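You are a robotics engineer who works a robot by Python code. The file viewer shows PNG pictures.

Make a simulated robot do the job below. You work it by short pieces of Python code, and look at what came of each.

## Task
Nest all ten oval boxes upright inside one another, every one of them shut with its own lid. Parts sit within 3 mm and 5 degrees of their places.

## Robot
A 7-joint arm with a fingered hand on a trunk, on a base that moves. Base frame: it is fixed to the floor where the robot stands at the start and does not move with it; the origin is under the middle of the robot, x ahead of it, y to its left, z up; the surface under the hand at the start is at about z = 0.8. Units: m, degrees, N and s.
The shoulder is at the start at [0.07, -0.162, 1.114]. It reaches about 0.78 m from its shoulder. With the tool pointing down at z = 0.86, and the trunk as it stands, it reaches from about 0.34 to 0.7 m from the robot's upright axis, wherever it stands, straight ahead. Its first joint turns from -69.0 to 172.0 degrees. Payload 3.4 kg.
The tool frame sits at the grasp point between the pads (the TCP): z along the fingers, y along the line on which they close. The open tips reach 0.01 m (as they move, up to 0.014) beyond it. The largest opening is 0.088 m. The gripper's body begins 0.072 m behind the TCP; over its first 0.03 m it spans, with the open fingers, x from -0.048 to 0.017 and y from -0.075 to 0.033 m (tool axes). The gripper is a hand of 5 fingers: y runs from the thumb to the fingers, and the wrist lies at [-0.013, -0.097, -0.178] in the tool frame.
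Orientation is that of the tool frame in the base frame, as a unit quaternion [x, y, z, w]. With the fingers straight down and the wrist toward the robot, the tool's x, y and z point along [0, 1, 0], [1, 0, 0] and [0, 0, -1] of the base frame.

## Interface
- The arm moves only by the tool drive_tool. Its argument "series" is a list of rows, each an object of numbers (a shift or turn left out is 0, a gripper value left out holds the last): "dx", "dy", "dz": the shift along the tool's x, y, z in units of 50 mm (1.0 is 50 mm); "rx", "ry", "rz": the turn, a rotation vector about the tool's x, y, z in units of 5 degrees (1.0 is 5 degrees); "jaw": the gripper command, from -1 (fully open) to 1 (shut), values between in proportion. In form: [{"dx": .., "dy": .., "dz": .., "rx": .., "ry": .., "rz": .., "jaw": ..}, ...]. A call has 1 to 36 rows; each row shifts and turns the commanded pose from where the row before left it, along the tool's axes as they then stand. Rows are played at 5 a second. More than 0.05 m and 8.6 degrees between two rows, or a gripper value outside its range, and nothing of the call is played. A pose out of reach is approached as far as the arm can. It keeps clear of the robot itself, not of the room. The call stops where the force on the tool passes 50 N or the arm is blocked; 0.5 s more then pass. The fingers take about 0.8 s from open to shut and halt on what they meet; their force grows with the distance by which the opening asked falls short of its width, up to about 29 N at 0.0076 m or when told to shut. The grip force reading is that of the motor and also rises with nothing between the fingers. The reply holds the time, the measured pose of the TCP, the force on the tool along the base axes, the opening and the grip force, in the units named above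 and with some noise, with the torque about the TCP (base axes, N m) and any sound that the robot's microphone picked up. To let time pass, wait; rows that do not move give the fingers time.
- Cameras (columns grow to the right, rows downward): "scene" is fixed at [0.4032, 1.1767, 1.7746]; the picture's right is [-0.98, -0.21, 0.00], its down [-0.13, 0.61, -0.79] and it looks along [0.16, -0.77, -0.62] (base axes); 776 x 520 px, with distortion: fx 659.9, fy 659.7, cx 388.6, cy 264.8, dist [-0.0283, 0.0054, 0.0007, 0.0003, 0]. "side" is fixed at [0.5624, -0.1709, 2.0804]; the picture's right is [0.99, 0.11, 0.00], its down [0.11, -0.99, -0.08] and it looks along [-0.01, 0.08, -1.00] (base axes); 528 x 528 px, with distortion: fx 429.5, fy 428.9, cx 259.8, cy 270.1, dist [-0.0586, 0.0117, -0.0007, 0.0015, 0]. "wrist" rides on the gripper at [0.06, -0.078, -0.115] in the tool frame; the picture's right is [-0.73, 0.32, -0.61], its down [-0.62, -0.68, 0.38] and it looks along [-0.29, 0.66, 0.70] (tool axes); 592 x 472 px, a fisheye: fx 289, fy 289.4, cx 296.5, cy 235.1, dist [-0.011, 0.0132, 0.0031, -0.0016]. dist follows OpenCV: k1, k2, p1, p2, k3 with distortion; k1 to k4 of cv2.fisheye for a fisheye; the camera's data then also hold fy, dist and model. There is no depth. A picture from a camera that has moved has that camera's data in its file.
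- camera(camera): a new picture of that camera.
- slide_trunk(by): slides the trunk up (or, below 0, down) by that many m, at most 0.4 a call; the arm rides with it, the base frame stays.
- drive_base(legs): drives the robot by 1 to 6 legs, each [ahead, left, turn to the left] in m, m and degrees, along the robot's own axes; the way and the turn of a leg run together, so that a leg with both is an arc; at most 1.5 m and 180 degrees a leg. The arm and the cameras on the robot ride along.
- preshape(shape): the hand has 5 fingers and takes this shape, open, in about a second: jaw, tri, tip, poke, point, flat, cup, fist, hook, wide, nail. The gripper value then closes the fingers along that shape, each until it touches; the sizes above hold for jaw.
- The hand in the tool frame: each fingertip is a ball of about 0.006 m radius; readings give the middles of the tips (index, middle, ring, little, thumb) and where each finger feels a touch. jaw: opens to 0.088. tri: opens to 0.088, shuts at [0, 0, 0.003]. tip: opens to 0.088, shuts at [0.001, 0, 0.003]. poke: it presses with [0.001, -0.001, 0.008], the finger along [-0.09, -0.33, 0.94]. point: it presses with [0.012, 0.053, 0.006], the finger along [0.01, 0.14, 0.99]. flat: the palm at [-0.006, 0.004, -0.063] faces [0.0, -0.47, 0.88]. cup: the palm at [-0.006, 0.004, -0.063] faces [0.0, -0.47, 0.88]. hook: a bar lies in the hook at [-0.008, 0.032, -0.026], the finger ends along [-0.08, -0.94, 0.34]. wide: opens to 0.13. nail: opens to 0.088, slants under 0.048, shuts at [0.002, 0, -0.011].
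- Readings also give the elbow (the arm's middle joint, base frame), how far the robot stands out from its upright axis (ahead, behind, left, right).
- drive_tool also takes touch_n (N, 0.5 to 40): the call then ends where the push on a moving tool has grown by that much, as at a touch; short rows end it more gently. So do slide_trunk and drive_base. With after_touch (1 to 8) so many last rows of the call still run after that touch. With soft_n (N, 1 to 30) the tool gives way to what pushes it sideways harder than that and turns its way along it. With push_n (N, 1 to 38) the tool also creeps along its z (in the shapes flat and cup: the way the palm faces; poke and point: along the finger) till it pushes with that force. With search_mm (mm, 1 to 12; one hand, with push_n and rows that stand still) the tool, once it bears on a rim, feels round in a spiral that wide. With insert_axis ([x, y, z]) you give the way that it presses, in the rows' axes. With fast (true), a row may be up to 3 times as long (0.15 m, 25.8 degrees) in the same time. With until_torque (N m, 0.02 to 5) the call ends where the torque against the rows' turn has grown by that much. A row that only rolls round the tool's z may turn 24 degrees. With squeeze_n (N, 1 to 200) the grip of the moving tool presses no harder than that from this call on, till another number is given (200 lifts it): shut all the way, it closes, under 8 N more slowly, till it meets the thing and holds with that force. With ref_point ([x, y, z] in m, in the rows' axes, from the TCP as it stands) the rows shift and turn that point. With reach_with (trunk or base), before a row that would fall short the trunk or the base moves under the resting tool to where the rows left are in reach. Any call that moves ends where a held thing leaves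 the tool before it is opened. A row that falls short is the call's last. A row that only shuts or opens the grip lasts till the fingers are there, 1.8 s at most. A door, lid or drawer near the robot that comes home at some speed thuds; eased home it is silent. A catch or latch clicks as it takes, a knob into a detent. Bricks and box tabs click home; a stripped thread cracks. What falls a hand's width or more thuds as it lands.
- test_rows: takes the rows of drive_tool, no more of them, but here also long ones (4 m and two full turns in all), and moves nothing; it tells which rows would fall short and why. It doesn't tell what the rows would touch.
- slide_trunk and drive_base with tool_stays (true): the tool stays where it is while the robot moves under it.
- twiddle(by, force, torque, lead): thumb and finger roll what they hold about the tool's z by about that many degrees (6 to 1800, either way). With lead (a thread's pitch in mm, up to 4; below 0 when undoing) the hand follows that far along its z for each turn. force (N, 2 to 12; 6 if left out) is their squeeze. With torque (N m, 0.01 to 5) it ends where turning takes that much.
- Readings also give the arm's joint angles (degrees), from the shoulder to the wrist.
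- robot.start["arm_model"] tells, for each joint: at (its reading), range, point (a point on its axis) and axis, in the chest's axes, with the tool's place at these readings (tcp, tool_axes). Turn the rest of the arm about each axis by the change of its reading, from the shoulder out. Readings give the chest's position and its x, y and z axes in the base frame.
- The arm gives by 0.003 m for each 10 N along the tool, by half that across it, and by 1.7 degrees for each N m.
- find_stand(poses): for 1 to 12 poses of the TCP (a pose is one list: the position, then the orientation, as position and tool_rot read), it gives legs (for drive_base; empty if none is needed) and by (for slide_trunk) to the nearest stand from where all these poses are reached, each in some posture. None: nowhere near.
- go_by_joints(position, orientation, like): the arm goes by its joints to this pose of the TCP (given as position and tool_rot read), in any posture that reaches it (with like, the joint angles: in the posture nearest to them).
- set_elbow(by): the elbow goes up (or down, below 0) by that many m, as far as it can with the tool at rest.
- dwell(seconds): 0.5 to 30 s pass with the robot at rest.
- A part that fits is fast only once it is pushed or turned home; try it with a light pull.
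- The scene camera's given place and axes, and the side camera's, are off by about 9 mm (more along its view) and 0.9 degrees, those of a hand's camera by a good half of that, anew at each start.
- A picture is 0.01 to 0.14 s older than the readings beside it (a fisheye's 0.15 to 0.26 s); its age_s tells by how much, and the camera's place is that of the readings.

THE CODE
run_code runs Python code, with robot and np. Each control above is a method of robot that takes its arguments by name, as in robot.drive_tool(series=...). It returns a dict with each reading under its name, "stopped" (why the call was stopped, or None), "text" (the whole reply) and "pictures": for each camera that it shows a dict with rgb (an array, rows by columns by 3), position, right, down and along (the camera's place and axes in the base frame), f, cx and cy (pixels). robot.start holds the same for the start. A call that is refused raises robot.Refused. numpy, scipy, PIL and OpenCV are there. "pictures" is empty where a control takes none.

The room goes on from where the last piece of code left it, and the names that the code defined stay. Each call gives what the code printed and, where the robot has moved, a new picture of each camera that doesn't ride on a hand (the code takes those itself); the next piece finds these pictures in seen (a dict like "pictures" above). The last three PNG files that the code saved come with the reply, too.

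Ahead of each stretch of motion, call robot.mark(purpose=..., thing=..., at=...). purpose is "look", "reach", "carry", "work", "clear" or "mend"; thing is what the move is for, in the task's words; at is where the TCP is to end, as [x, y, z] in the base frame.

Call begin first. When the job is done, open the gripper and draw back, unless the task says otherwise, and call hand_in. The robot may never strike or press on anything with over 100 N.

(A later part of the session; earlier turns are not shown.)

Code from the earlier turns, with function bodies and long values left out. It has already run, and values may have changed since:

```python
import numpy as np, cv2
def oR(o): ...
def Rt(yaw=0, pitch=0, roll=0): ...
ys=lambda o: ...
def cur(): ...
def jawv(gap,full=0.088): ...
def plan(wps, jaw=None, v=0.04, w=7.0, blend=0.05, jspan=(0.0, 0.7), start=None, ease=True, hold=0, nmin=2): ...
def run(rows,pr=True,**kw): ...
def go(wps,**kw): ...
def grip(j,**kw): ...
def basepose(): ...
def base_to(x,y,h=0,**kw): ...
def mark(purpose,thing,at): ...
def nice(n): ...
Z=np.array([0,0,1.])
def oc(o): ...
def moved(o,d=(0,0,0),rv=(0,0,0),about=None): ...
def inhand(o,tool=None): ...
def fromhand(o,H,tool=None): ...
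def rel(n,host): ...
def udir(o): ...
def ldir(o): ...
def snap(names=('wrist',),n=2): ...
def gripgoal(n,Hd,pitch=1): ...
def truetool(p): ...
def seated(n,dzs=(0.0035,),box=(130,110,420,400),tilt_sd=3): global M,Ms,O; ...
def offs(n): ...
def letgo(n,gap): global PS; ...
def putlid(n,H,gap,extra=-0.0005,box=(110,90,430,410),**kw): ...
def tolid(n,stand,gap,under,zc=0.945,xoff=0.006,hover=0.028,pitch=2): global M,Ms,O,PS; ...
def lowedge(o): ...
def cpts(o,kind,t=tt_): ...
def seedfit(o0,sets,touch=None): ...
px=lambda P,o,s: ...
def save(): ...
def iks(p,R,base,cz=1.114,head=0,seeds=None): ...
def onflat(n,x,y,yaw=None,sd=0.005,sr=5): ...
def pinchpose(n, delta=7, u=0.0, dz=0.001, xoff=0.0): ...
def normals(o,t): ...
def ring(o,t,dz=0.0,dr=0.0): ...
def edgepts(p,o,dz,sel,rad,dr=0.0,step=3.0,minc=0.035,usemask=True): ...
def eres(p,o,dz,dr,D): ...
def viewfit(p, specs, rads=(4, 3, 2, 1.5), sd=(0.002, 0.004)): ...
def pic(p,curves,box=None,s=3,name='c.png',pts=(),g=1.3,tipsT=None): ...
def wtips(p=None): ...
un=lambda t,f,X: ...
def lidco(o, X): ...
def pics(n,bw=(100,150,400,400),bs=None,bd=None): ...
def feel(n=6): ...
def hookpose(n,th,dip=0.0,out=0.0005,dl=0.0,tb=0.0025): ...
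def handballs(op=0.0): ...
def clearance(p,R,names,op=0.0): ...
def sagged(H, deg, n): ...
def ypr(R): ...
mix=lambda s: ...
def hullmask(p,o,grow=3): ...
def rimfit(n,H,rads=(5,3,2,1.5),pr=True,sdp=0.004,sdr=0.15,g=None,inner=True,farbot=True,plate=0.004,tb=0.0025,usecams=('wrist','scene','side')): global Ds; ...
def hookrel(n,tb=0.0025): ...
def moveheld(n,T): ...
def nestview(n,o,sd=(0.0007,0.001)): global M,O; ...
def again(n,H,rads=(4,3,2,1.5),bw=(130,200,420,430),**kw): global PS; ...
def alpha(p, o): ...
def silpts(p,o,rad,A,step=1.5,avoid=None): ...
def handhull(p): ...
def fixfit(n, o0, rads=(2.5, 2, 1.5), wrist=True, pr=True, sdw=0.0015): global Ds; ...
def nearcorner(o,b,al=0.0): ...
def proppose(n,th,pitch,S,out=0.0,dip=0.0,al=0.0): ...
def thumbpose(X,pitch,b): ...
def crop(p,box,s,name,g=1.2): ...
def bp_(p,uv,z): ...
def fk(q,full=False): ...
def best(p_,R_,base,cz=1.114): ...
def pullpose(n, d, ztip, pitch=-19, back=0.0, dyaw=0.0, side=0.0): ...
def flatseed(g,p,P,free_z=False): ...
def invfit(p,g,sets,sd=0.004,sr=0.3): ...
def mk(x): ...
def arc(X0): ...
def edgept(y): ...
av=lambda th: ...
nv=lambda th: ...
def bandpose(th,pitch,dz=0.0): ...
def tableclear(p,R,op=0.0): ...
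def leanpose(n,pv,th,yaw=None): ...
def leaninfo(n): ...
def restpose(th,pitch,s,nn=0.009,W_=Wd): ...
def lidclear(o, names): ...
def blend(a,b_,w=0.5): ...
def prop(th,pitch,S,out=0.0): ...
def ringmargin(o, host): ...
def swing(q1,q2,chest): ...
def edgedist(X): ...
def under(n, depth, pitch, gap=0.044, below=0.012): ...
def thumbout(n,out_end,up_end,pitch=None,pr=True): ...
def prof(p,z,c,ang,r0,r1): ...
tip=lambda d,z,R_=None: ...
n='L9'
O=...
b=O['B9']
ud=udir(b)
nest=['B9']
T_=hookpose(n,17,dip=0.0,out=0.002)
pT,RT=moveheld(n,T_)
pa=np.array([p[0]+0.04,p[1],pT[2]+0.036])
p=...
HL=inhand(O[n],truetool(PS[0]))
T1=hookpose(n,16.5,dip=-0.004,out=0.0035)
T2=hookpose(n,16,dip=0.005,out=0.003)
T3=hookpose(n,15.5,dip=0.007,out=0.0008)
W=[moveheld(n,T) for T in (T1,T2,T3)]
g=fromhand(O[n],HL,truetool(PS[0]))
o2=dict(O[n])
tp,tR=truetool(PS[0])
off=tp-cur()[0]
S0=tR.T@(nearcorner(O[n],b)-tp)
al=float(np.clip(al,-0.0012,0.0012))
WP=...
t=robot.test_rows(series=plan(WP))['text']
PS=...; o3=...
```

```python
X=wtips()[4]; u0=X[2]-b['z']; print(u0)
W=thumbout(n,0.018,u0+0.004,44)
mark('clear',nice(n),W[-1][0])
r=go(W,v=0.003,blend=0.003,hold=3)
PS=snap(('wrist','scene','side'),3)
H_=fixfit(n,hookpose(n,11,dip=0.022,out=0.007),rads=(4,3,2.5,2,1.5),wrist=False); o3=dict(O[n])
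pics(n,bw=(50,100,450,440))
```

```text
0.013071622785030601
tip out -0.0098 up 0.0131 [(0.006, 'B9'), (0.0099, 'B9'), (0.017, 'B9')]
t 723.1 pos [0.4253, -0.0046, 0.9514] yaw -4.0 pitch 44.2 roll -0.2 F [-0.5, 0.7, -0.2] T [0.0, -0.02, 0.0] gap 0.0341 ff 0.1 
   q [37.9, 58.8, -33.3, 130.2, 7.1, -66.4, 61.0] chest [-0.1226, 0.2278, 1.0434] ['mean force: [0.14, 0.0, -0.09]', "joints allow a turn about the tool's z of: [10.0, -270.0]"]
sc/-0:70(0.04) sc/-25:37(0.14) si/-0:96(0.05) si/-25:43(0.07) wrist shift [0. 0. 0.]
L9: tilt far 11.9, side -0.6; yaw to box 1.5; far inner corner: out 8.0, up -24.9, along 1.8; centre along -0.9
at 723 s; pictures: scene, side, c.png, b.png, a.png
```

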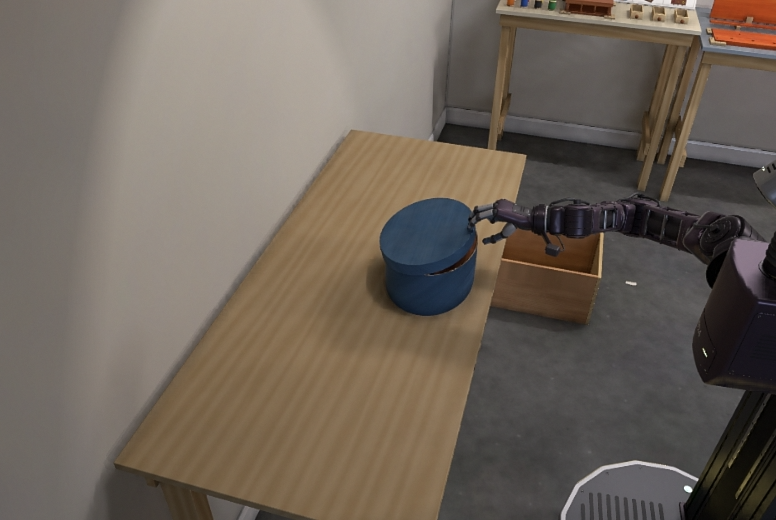

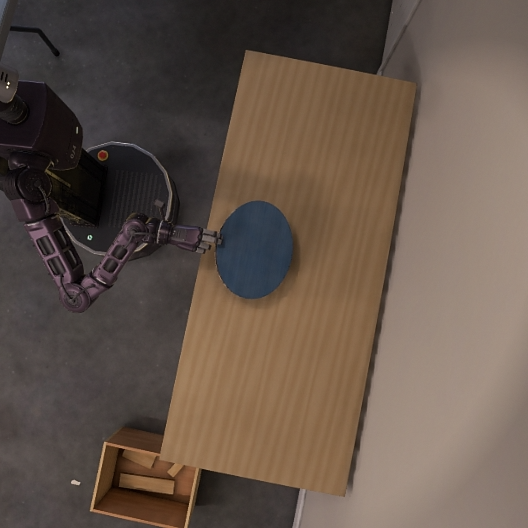

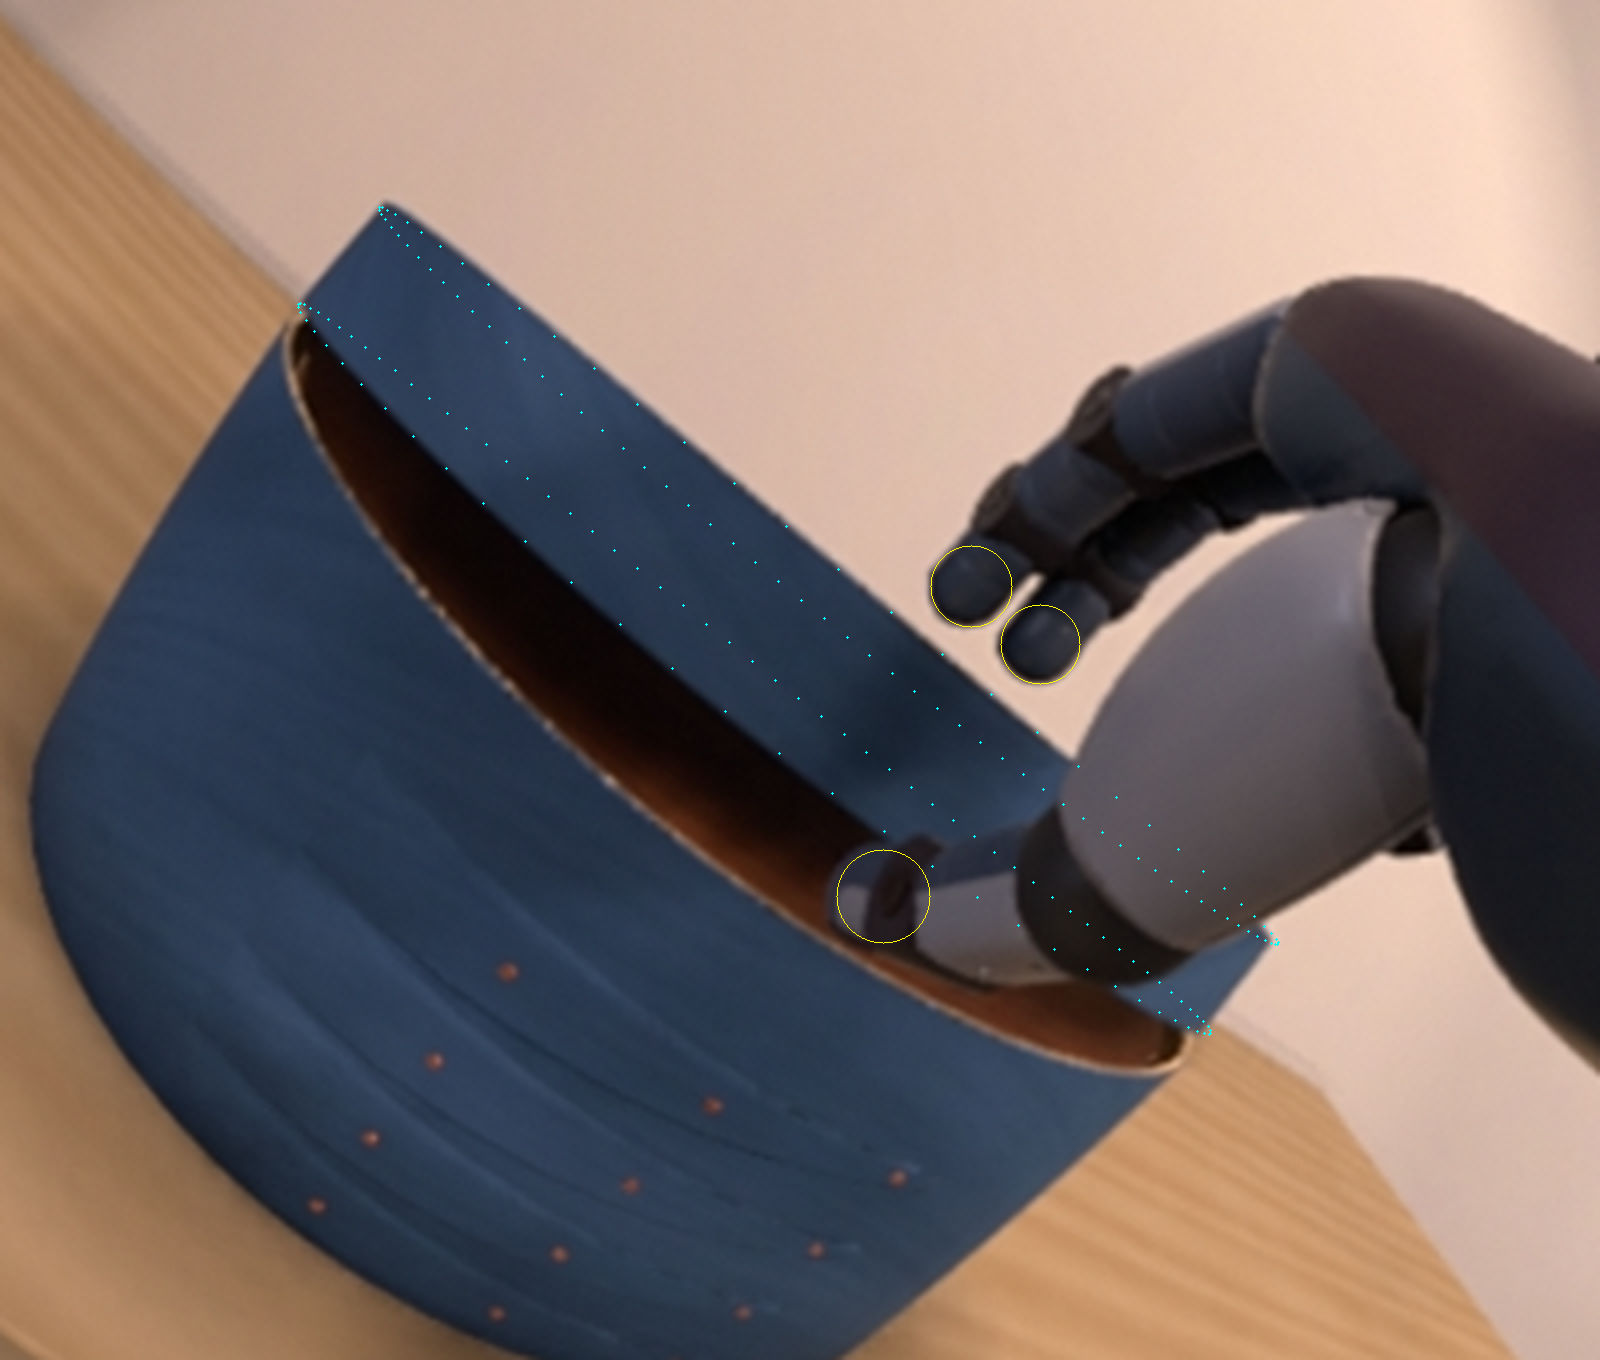

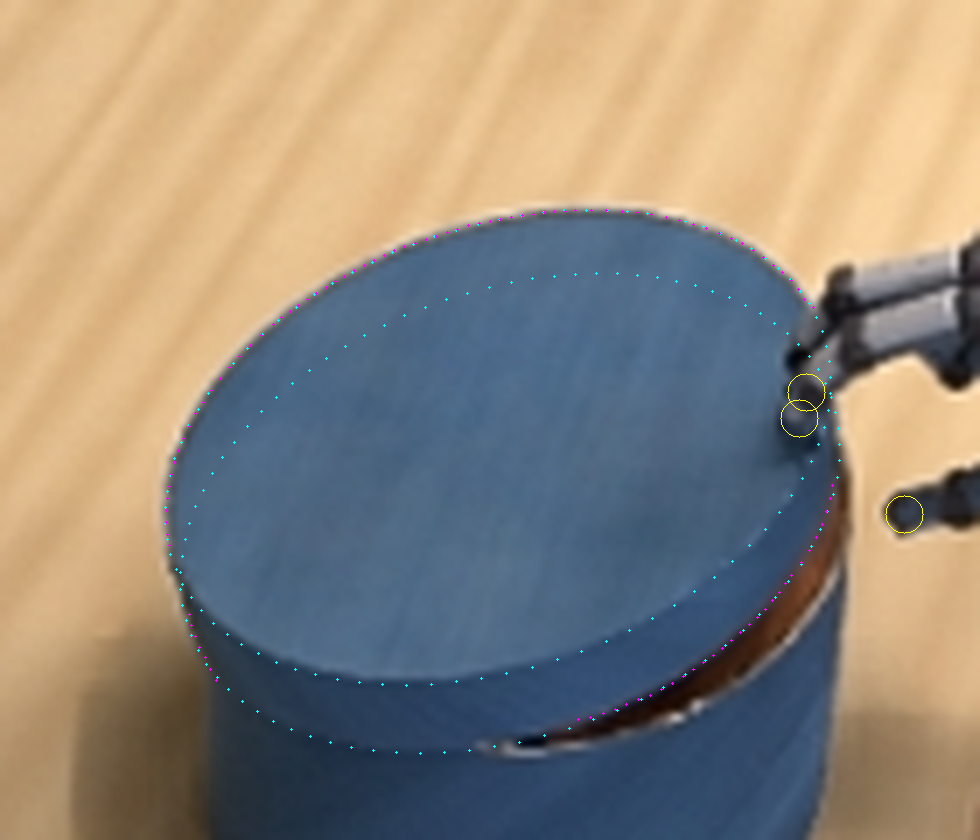

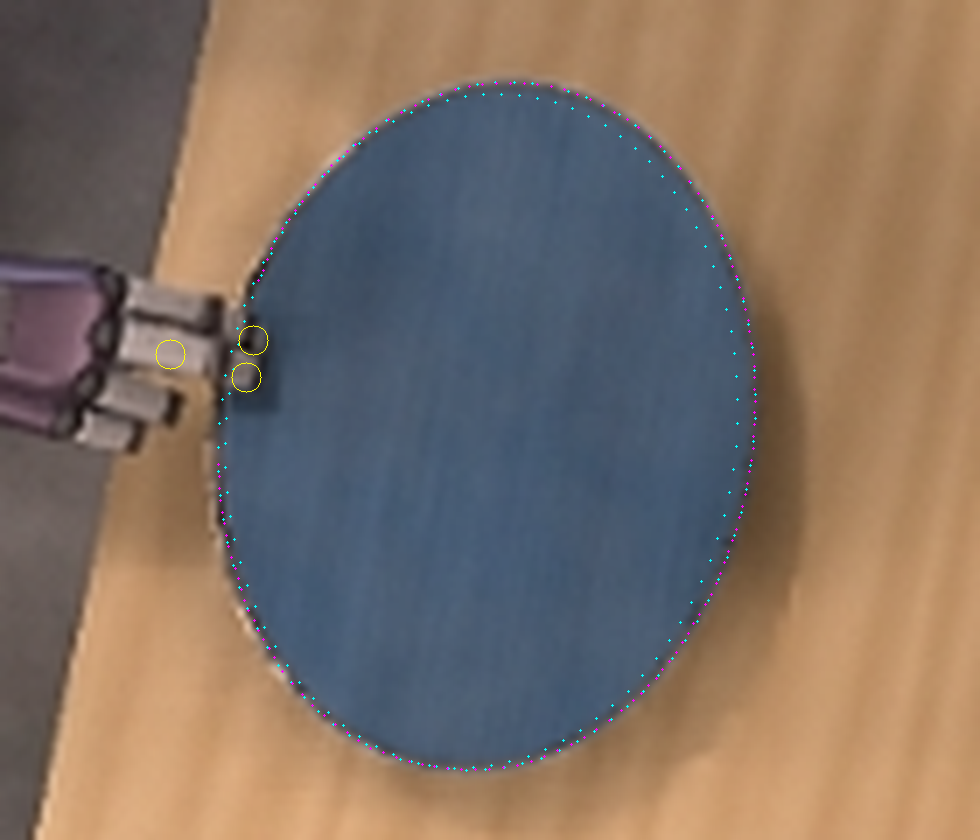

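```python
o=O[n]; print('top centre u',(oc(o)-oc(b))@ud,'z',o['z'])
nz=oR(o)[:,2]
def ontop(u,l=0.0):
    X=oc(b)+ud*u+ldir(b)*l; X[2]=o['z']-((X-oc(o))[:2]@nz[:2])/nz[2]; return X
Rd=Rt(ys(b),6); Xc=ontop(0.026); pc=Xc+nz*0.006-Rd@np.array([0,-0.0065,0.003])
p,R=cur(); print(pc,best(pc,Rd,basepose()[0],1.043))
W=[(p+Z*0.042-ud*0.002,Rt(ys(b),36)),(pc+Z*0.035-ud*0.02,Rt(ys(b),12)),(pc+Z*0.009,Rd)]
rows=plan(W,jaw=1,jspan=(0.3,0.8),v=[0.015,0.025,0.012],w=5,blend=0.025)
t=robot.test_rows(series=rows)['text']; print(len(rows),t[:300])
t2=robot.test_rows(series=plan(W+[(pc-Z*0.025-ud*0.015,Rd)]))['text']; print(t2[:300])
if t.startswith('every row is in reach') and t2.startswith('every row is in reach'):
    mark('reach',nice(n),pc)
    r=run(rows,squeeze_n=8)
    r=go([(pc-Z*0.006,Rd)],v=0.002,touch_n=2,ease=False); feel(1)
    PS=snap(('wrist','scene','side'),3)
    H_=fixfit(n,o,rads=(2,1.5),wrist=False); pics(n,bw=(20,60,500,460))
```

```text
top centre u 0.0137067796629473 z 0.9340151367890519
[ 0.56036442 -0.01549809  0.94096806] (array([ 99.,  40., -92.,  66.,  71., -59.,  36.]), 0.0, 22)
12 every row is in reach
fingertips at the last pose, as now bent (base frame): [[0.584, -0.011, 0.949], [0.583, -0.024, 0.949], [0.548, -0.036, 0.995], [0.546, -0.046, 1.0], [0.536, -0.014, 0.944]]
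every row is in reach
fingertips at the last pose, as now bent (base frame): [[0.569, -0.009, 0.915], [0.568, -0.023, 0.915], [0.533, -0.035, 0.962], [0.531, -0.045, 0.967], [0.521, -0.013, 0.91]]
t 726.0 pos [0.5604, -0.016, 0.9486] yaw -3.9 pitch 5.6 roll -0.1 F [-1.2, -0.5, -0.5] T [0.02, 0.01, -0.02] gap 0.0 ff 8.4 
   q [85.5, 36.9, -63.5, 65.2, 56.1, -72.0, 28.3] chest [-0.1219, 0.2281, 1.0437] ["joints allow a turn about the tool's z of: [70.0, -50.0]"]
t 727.5 pos [0.5608, -0.015, 0.9431] yaw -3.9 pitch 6.0 roll 0.0 F [0.0, -0.2, -0.1] T [0.0, 0.0, 0.0] gap 0.0 ff 7.8 STOP: stopped in row 5: the force on the tool changed by as much as was asked; the commanded pose now lies on the row's line, as far along as the tool got
   q [85.0, 37.4, -64.5, 65.9, 56.1, -70.5, 29.3] chest [-0.1219, 0.228, 1.0437] ["joints allow a turn about the tool's z of: [70.0, -50.0]", "stopped in row 5: the force on the tool changed by as much as was asked; the commanded pose now lies on the row's line, as far along as the tool got"]
0 no touch [7.  1.5 2.7]
1 no touch [-8.1  0.7  3.1]
4 no touch [ 0.1 -3.5  2.4]
sc/-0:33(0.10) sc/-25:40(0.09) si/-0:96(0.07) si/-25:35(0.18) wrist shift [0. 0. 0.]
L9: tilt far 11.9, side -0.7; yaw to box 1.5; far inner corner: out 8.0, up -25.2, along 2.1; centre along -0.8
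at 731 s; pictures: scene, side, c.png, b.png, a.png
```

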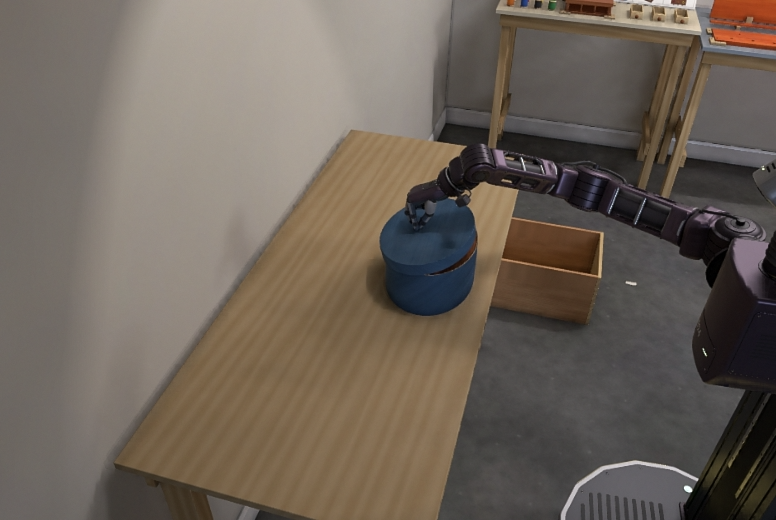

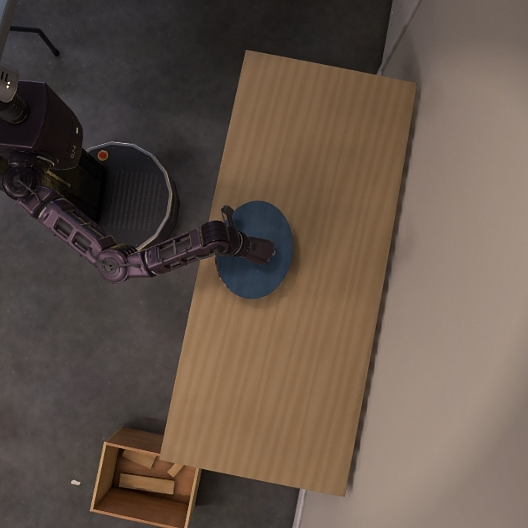

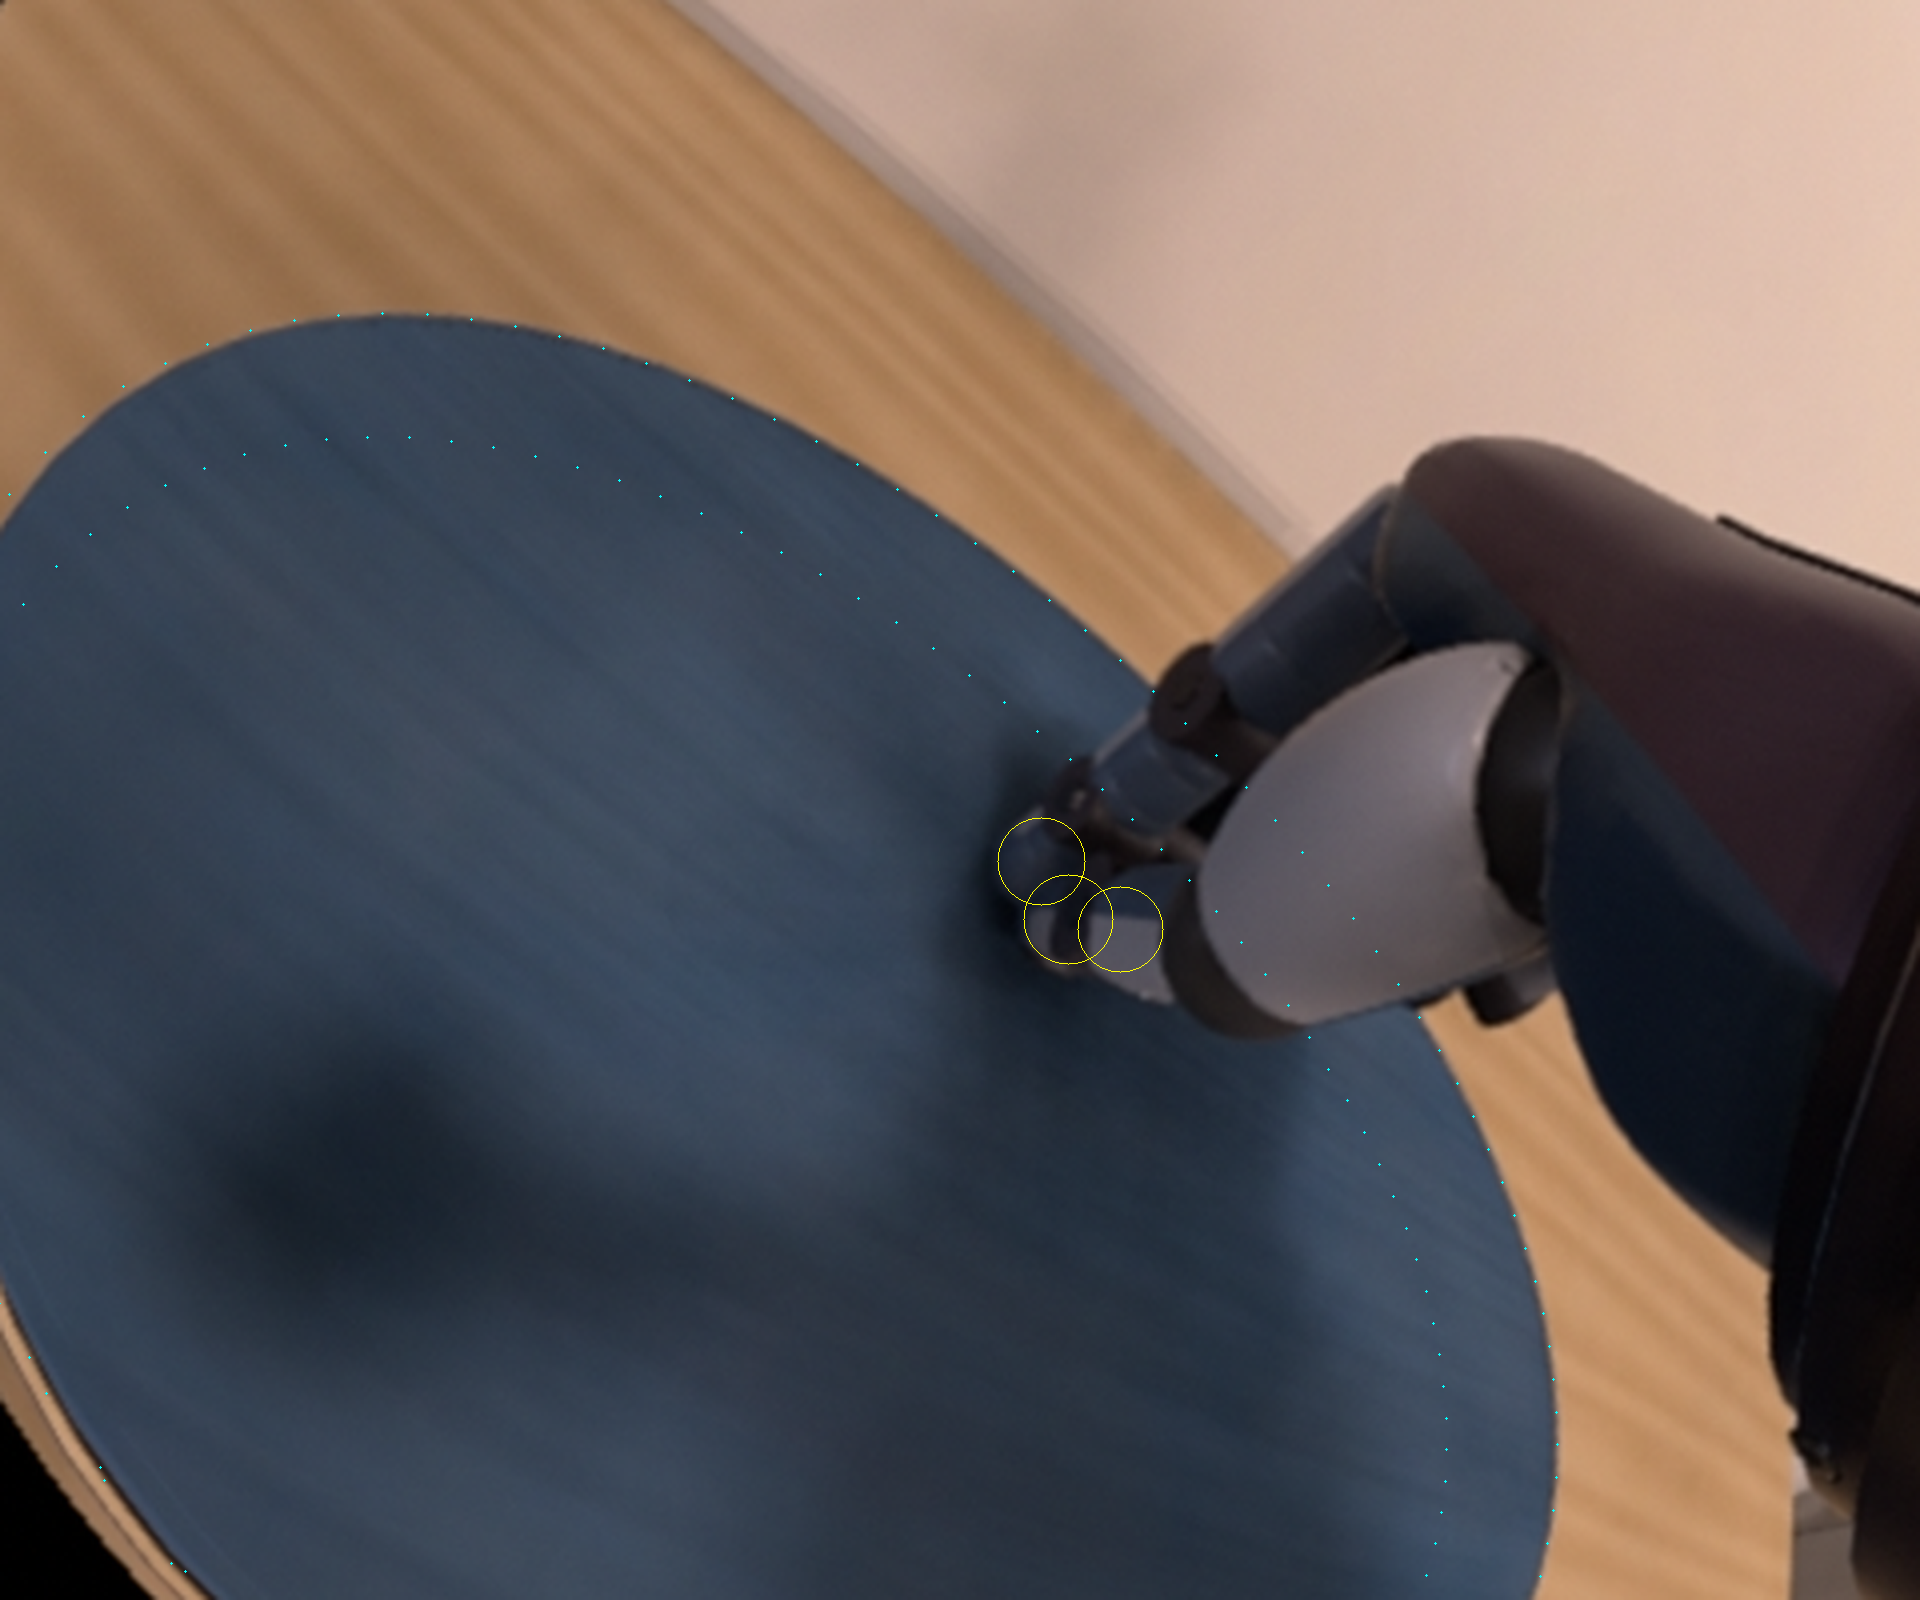

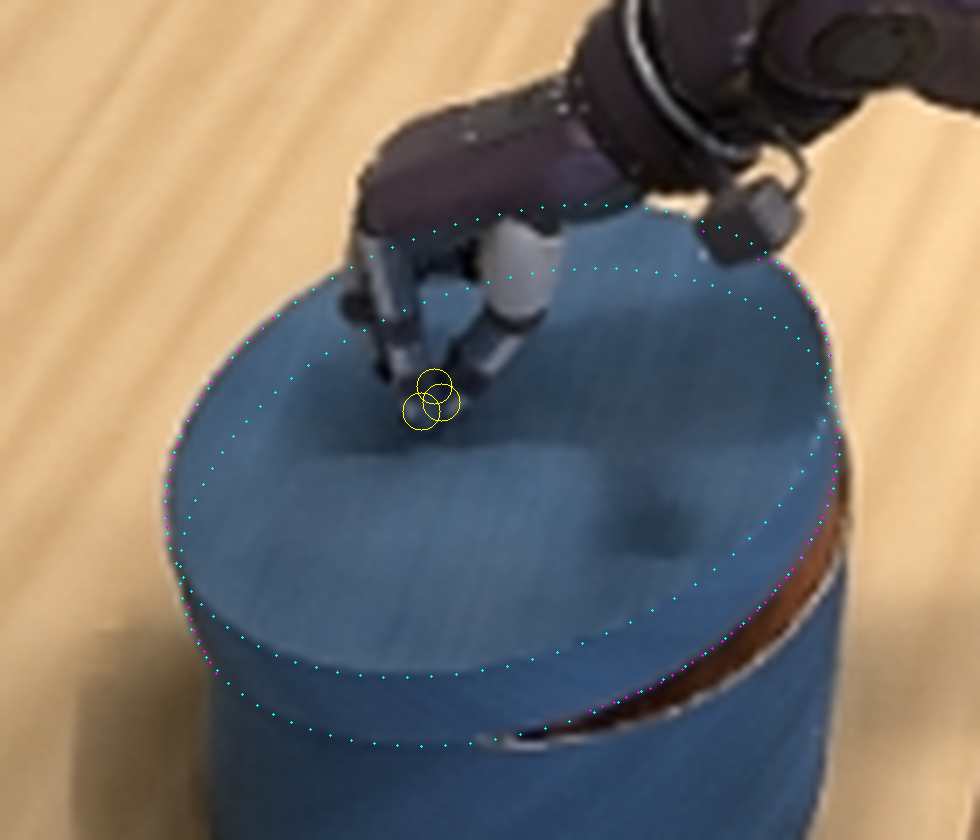

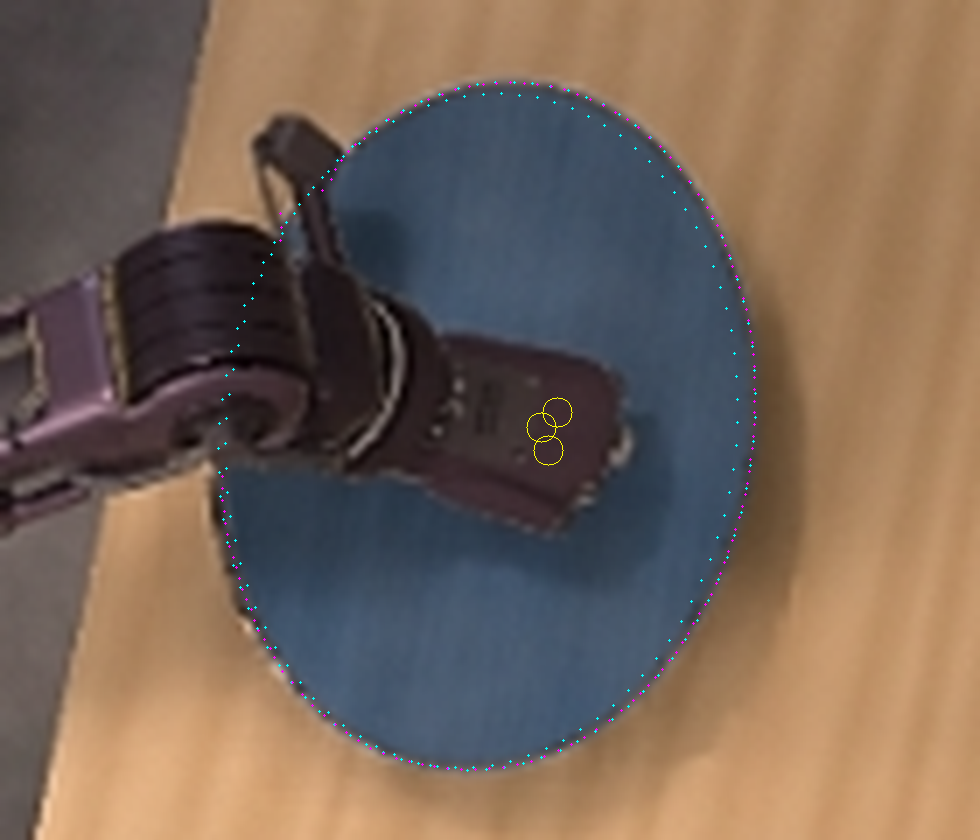

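```python
p,R=cur(); st=R.T@(-ud*0.00075)/0.05
rows=[dict(jaw=1)]*5+[dict(dx=float(st[0]),dy=float(st[1]),dz=float(st[2]),jaw=1)]*20+[dict(jaw=1)]*5
mark('work',nice(n),[0.547,-0.014,0.927])
r=run(rows,push_n=4); feel(1); print(r['text'][:600])
PS=snap(('wrist','scene','side'),3)
best_=None
H_=fixfit(n,moved(hookpose(n,3,dip=0.021,out=0.001)),rads=(6,5,4,3,2,1.5),wrist=False); rel(n,'B9'); pics(n,bw=(20,60,500,460))
```

```text
t 737.1 pos [0.5472, -0.0139, 0.9416] yaw -3.9 pitch 6.2 roll 0.1 F [0.8, -0.1, 3.3] T [-0.01, -0.02, 0.01] gap 0.0 ff 7.7 
   q [83.8, 40.0, -64.0, 71.7, 55.6, -72.0, 32.0] chest [-0.1223, 0.2283, 1.0437] ['mean force: [1.45, -0.03, 4.28]', "joints allow a turn about the tool's z of: [70.0, -60.0]"]
0 no touch [7.  2.4 2.6]
1 no touch [-7.8  1.8  2.9]
4 no touch [0.3 0.6 1.5]
time_s: 737.1
position: [0.5472, -0.0139, 0.9416]
tool_rot: [0.73, 0.682, 0.038, 0.039]
wrist_force: [0.8, -0.1, 3.3]
mean force: [1.45, -0.03, 4.28]
torque: [-0.01, -0.02, 0.01]
finger_gap: 0.0
finger_force: 7.7
shape: tri
fingertips: [[0.007, 0.0024, 0.0026], [-0.0078, 0.0018, 0.0029], [-0.022, -0.0033, -0.0551], [-0.0315, -0.0046, -0.0593], [0.0003, 0.0006, 0.0015]]
joint angles: [83.8, 40.0, -64.0, 71.7, 55.6, -72.0, 32.0]
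elbow: [0.1993, -0.1107, 1.0309]
joints allow a turn about the tool's z of: [70.0, -60.0]
trunk travel left (down, up): [-0.53, 0.41]
robot x, y, heading: [-0.1239, 0.22
sc/-0:38(0.12) sc/-25:38(0.14) si/-0:99(0.05) si/-25:32(0.14) wrist shift [0. 0. 0.]
L9: tilt far 11.2, side -1.1; yaw to box 0.9; far inner corner: out 3.7, up -24.2, along 1.5; centre along -0.3
L9 in B9: along long -0.8 mm, toward far side 8.9 mm, dz 20.1, yaw 0.9, tilt 1.9 11.1
at 737 s; pictures: scene, side, c.png, b.png, a.png
```

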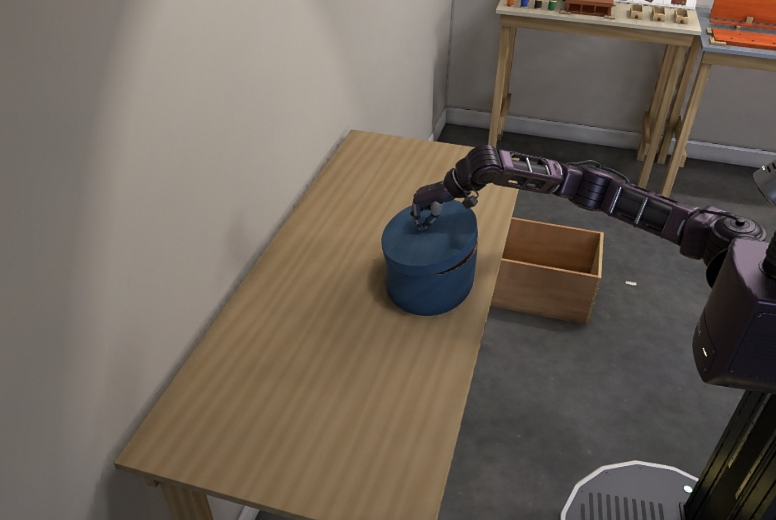

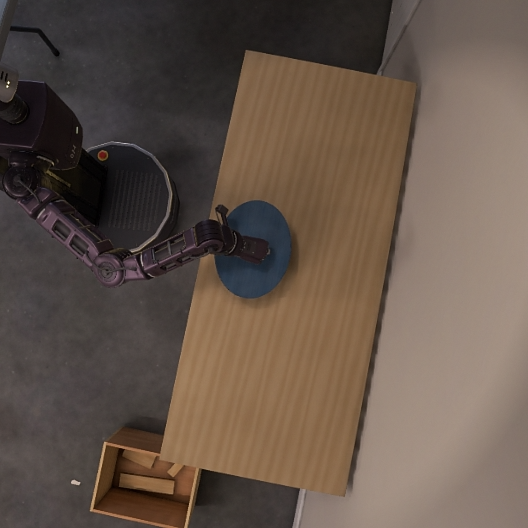

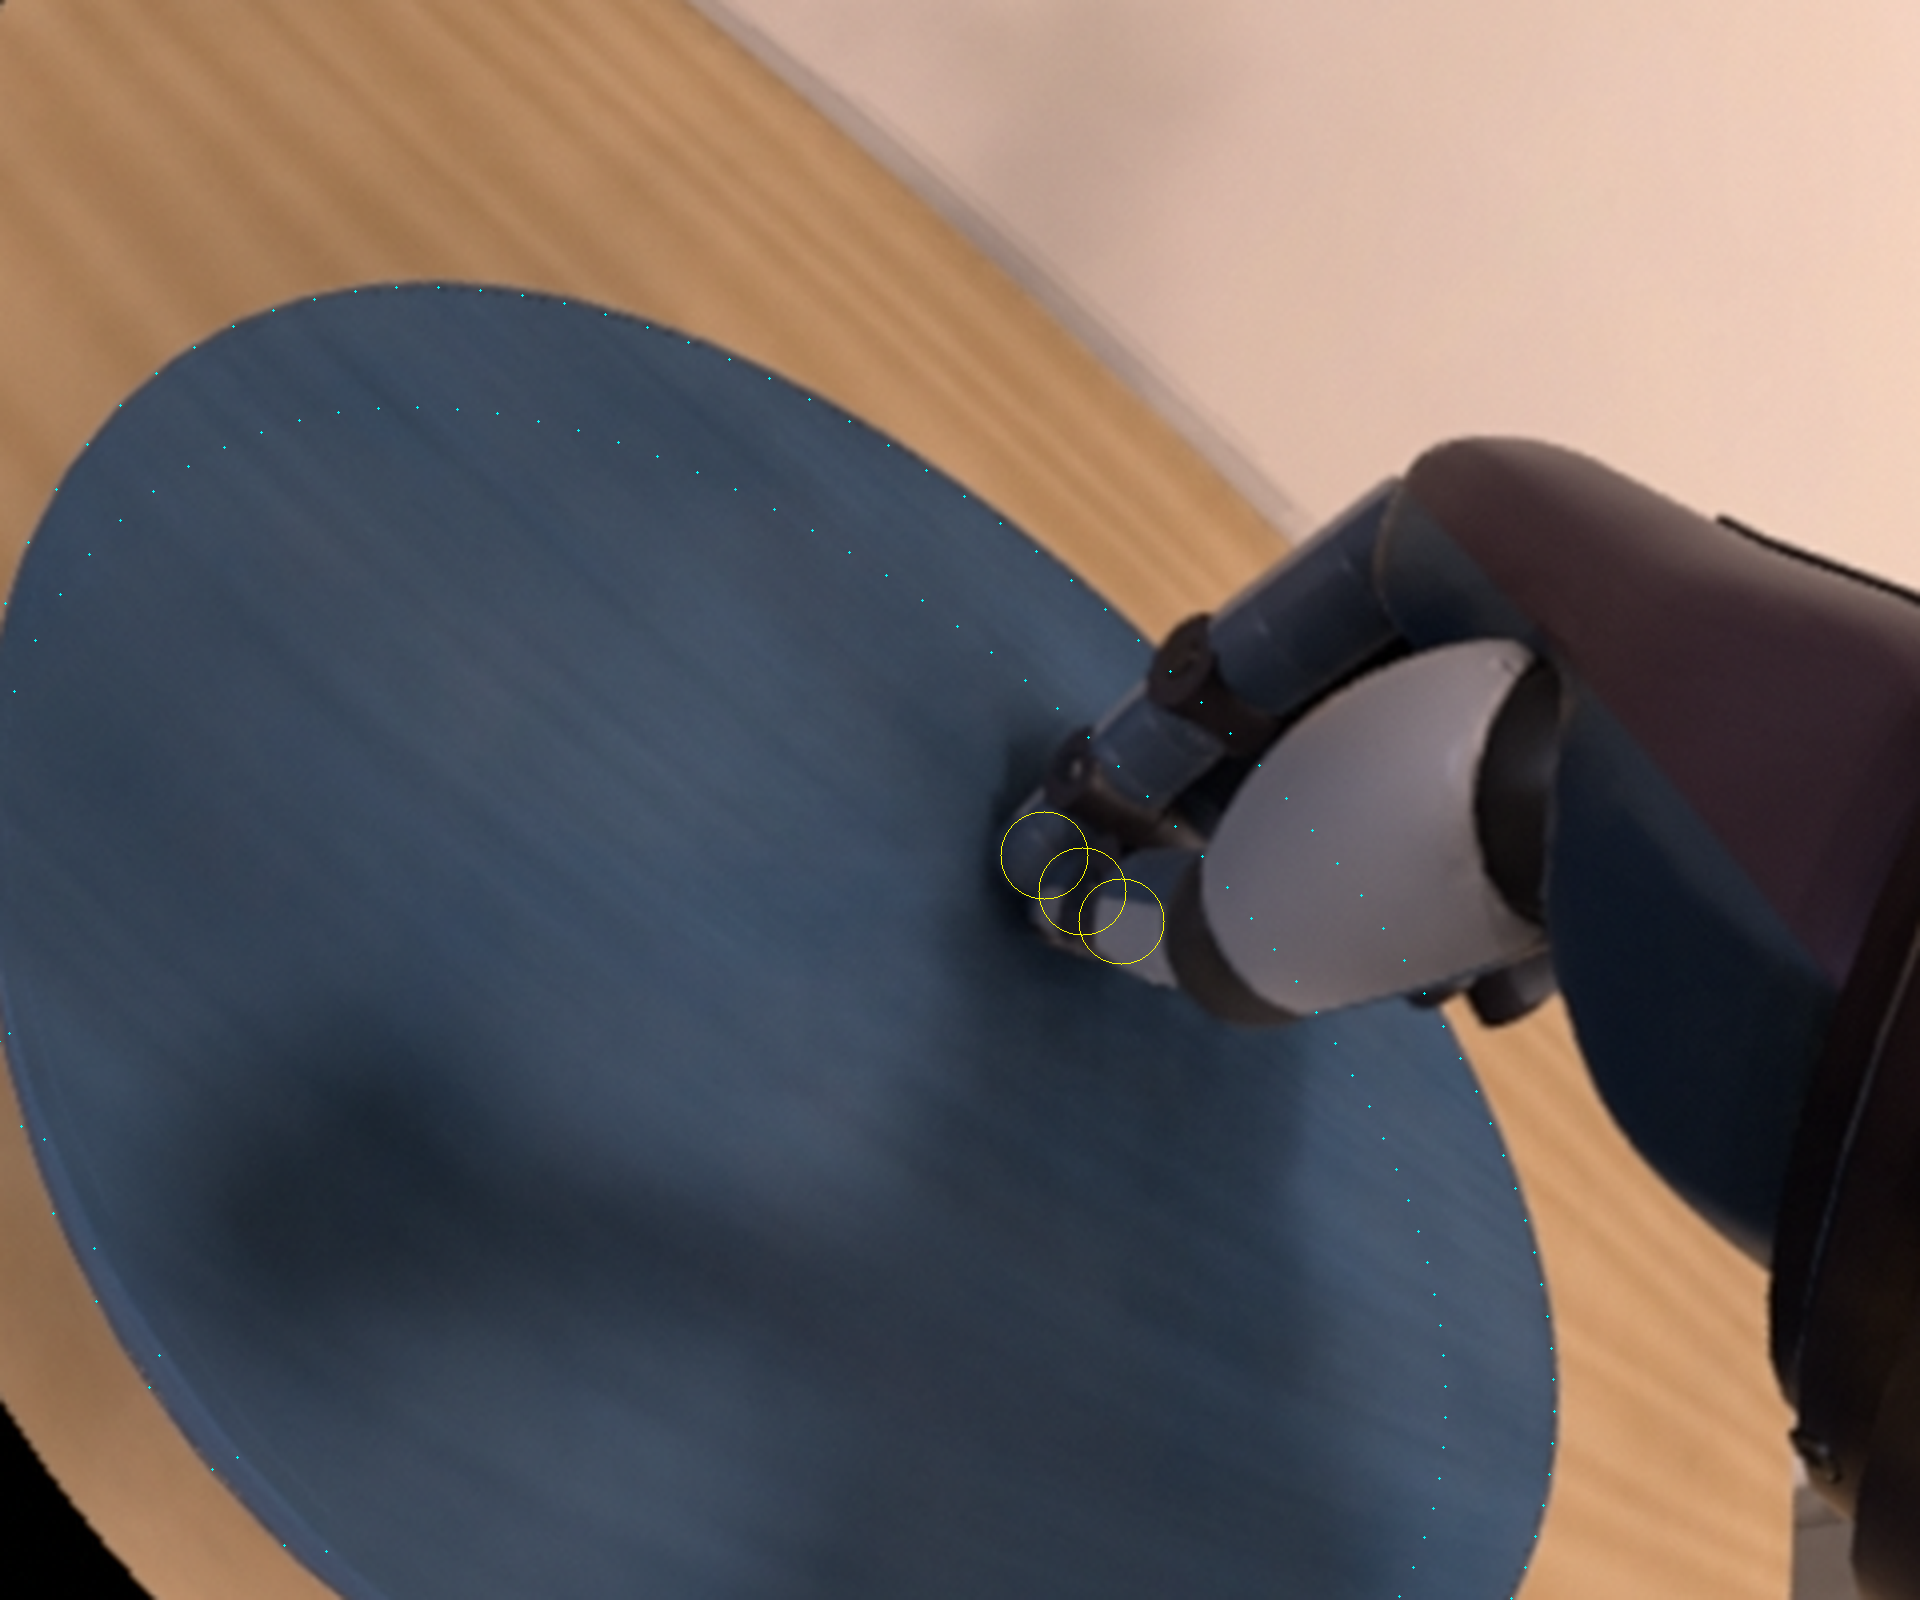

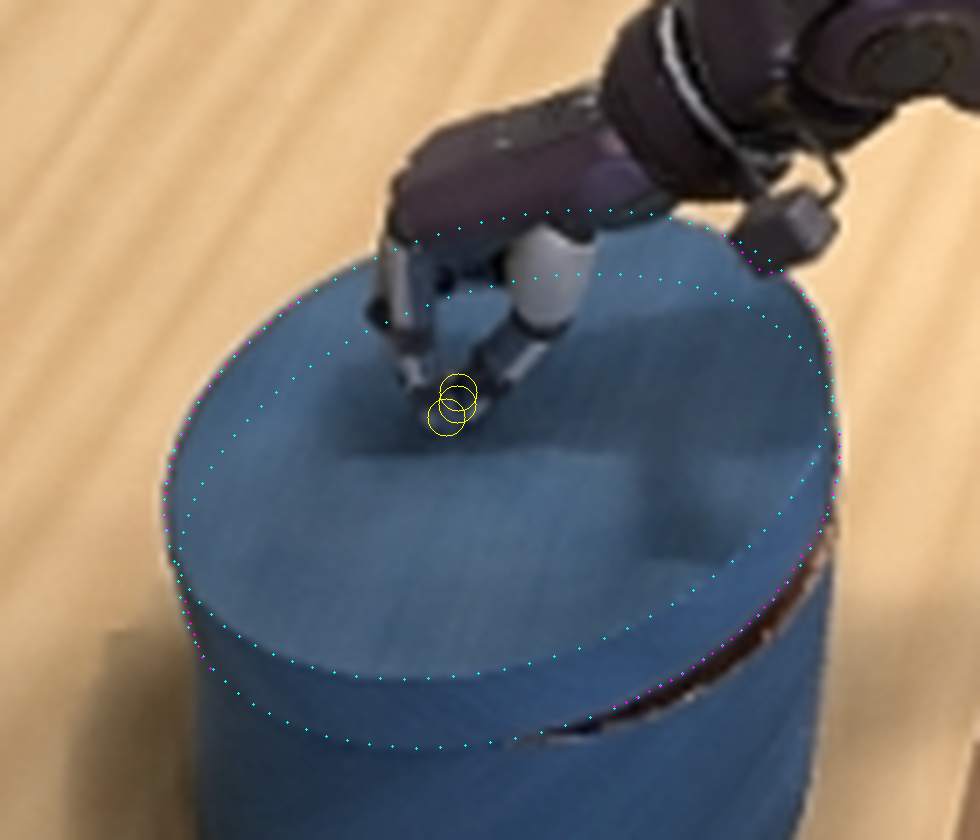

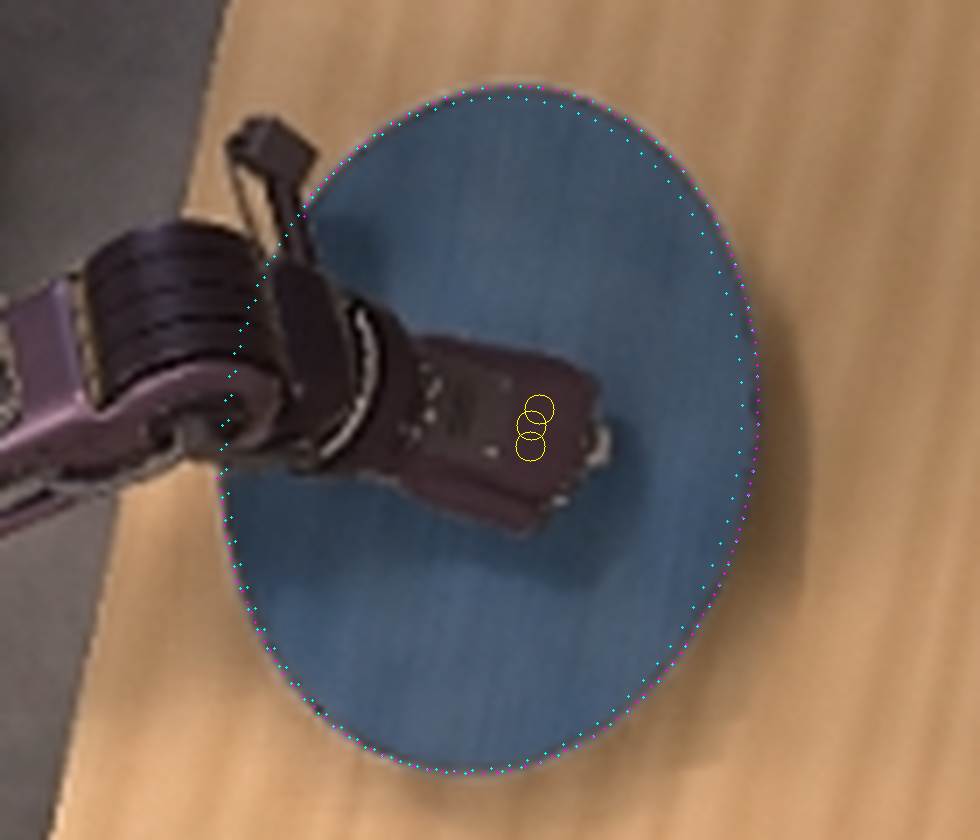

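```python
rows=[dict(dx=float(st[0]),dy=float(st[1]),dz=float(st[2]),jaw=1)]*15+[dict(jaw=1)]*5
mark('work',nice(n),[0.538,-0.013,0.927])
o=dict(O[n])
r=run(rows,push_n=4); feel(1)
PS=snap(('wrist','scene','side'),3)
z=cur()[0][2]; th0=float(np.clip((z-0.9255)/0.016*11,0,11))
H_=fixfit(n,moved(hookpose(n,th0,dip=0.022,out=0.001)),rads=(6,5,4,3,2,1.5),wrist=False); rel(n,'B9'); pics(n,bw=(20,60,500,460))
```

```text
t 741.4 pos [0.538, -0.0139, 0.9276] yaw -3.9 pitch 6.2 roll 0.1 F [1.3, 0.2, 4.9] T [0.0, 0.04, 0.01] gap 0.0 ff 8.3 
   q [81.4, 41.9, -63.9, 75.9, 54.4, -71.6, 34.5] chest [-0.1214, 0.2284, 1.0439] ['mean force: [0.54, 0.27, 4.16]', "joints allow a turn about the tool's z of: [80.0, -60.0]"]
0 no touch [7.  2.4 2.6]
1 no touch [-6.9  1.7  3.1]
4 no touch [ 0.3 -0.4  0.8]
sc/-0:41(0.04) sc/-25:16(0.47) si/-0:99(0.04) si/-25:31(0.06) wrist shift [0. 0. 0.]
L9: tilt far 0.0, side 1.2; yaw to box 0.8; far inner corner: out 1.5, up -23.3, along 1.0; centre along -0.5
L9 in B9: along long 0.0 mm, toward far side -0.1 mm, dz 1.7, yaw 0.8, tilt -1.2 0.1
at 741 s; pictures: scene, side, c.png, b.png, a.png
```

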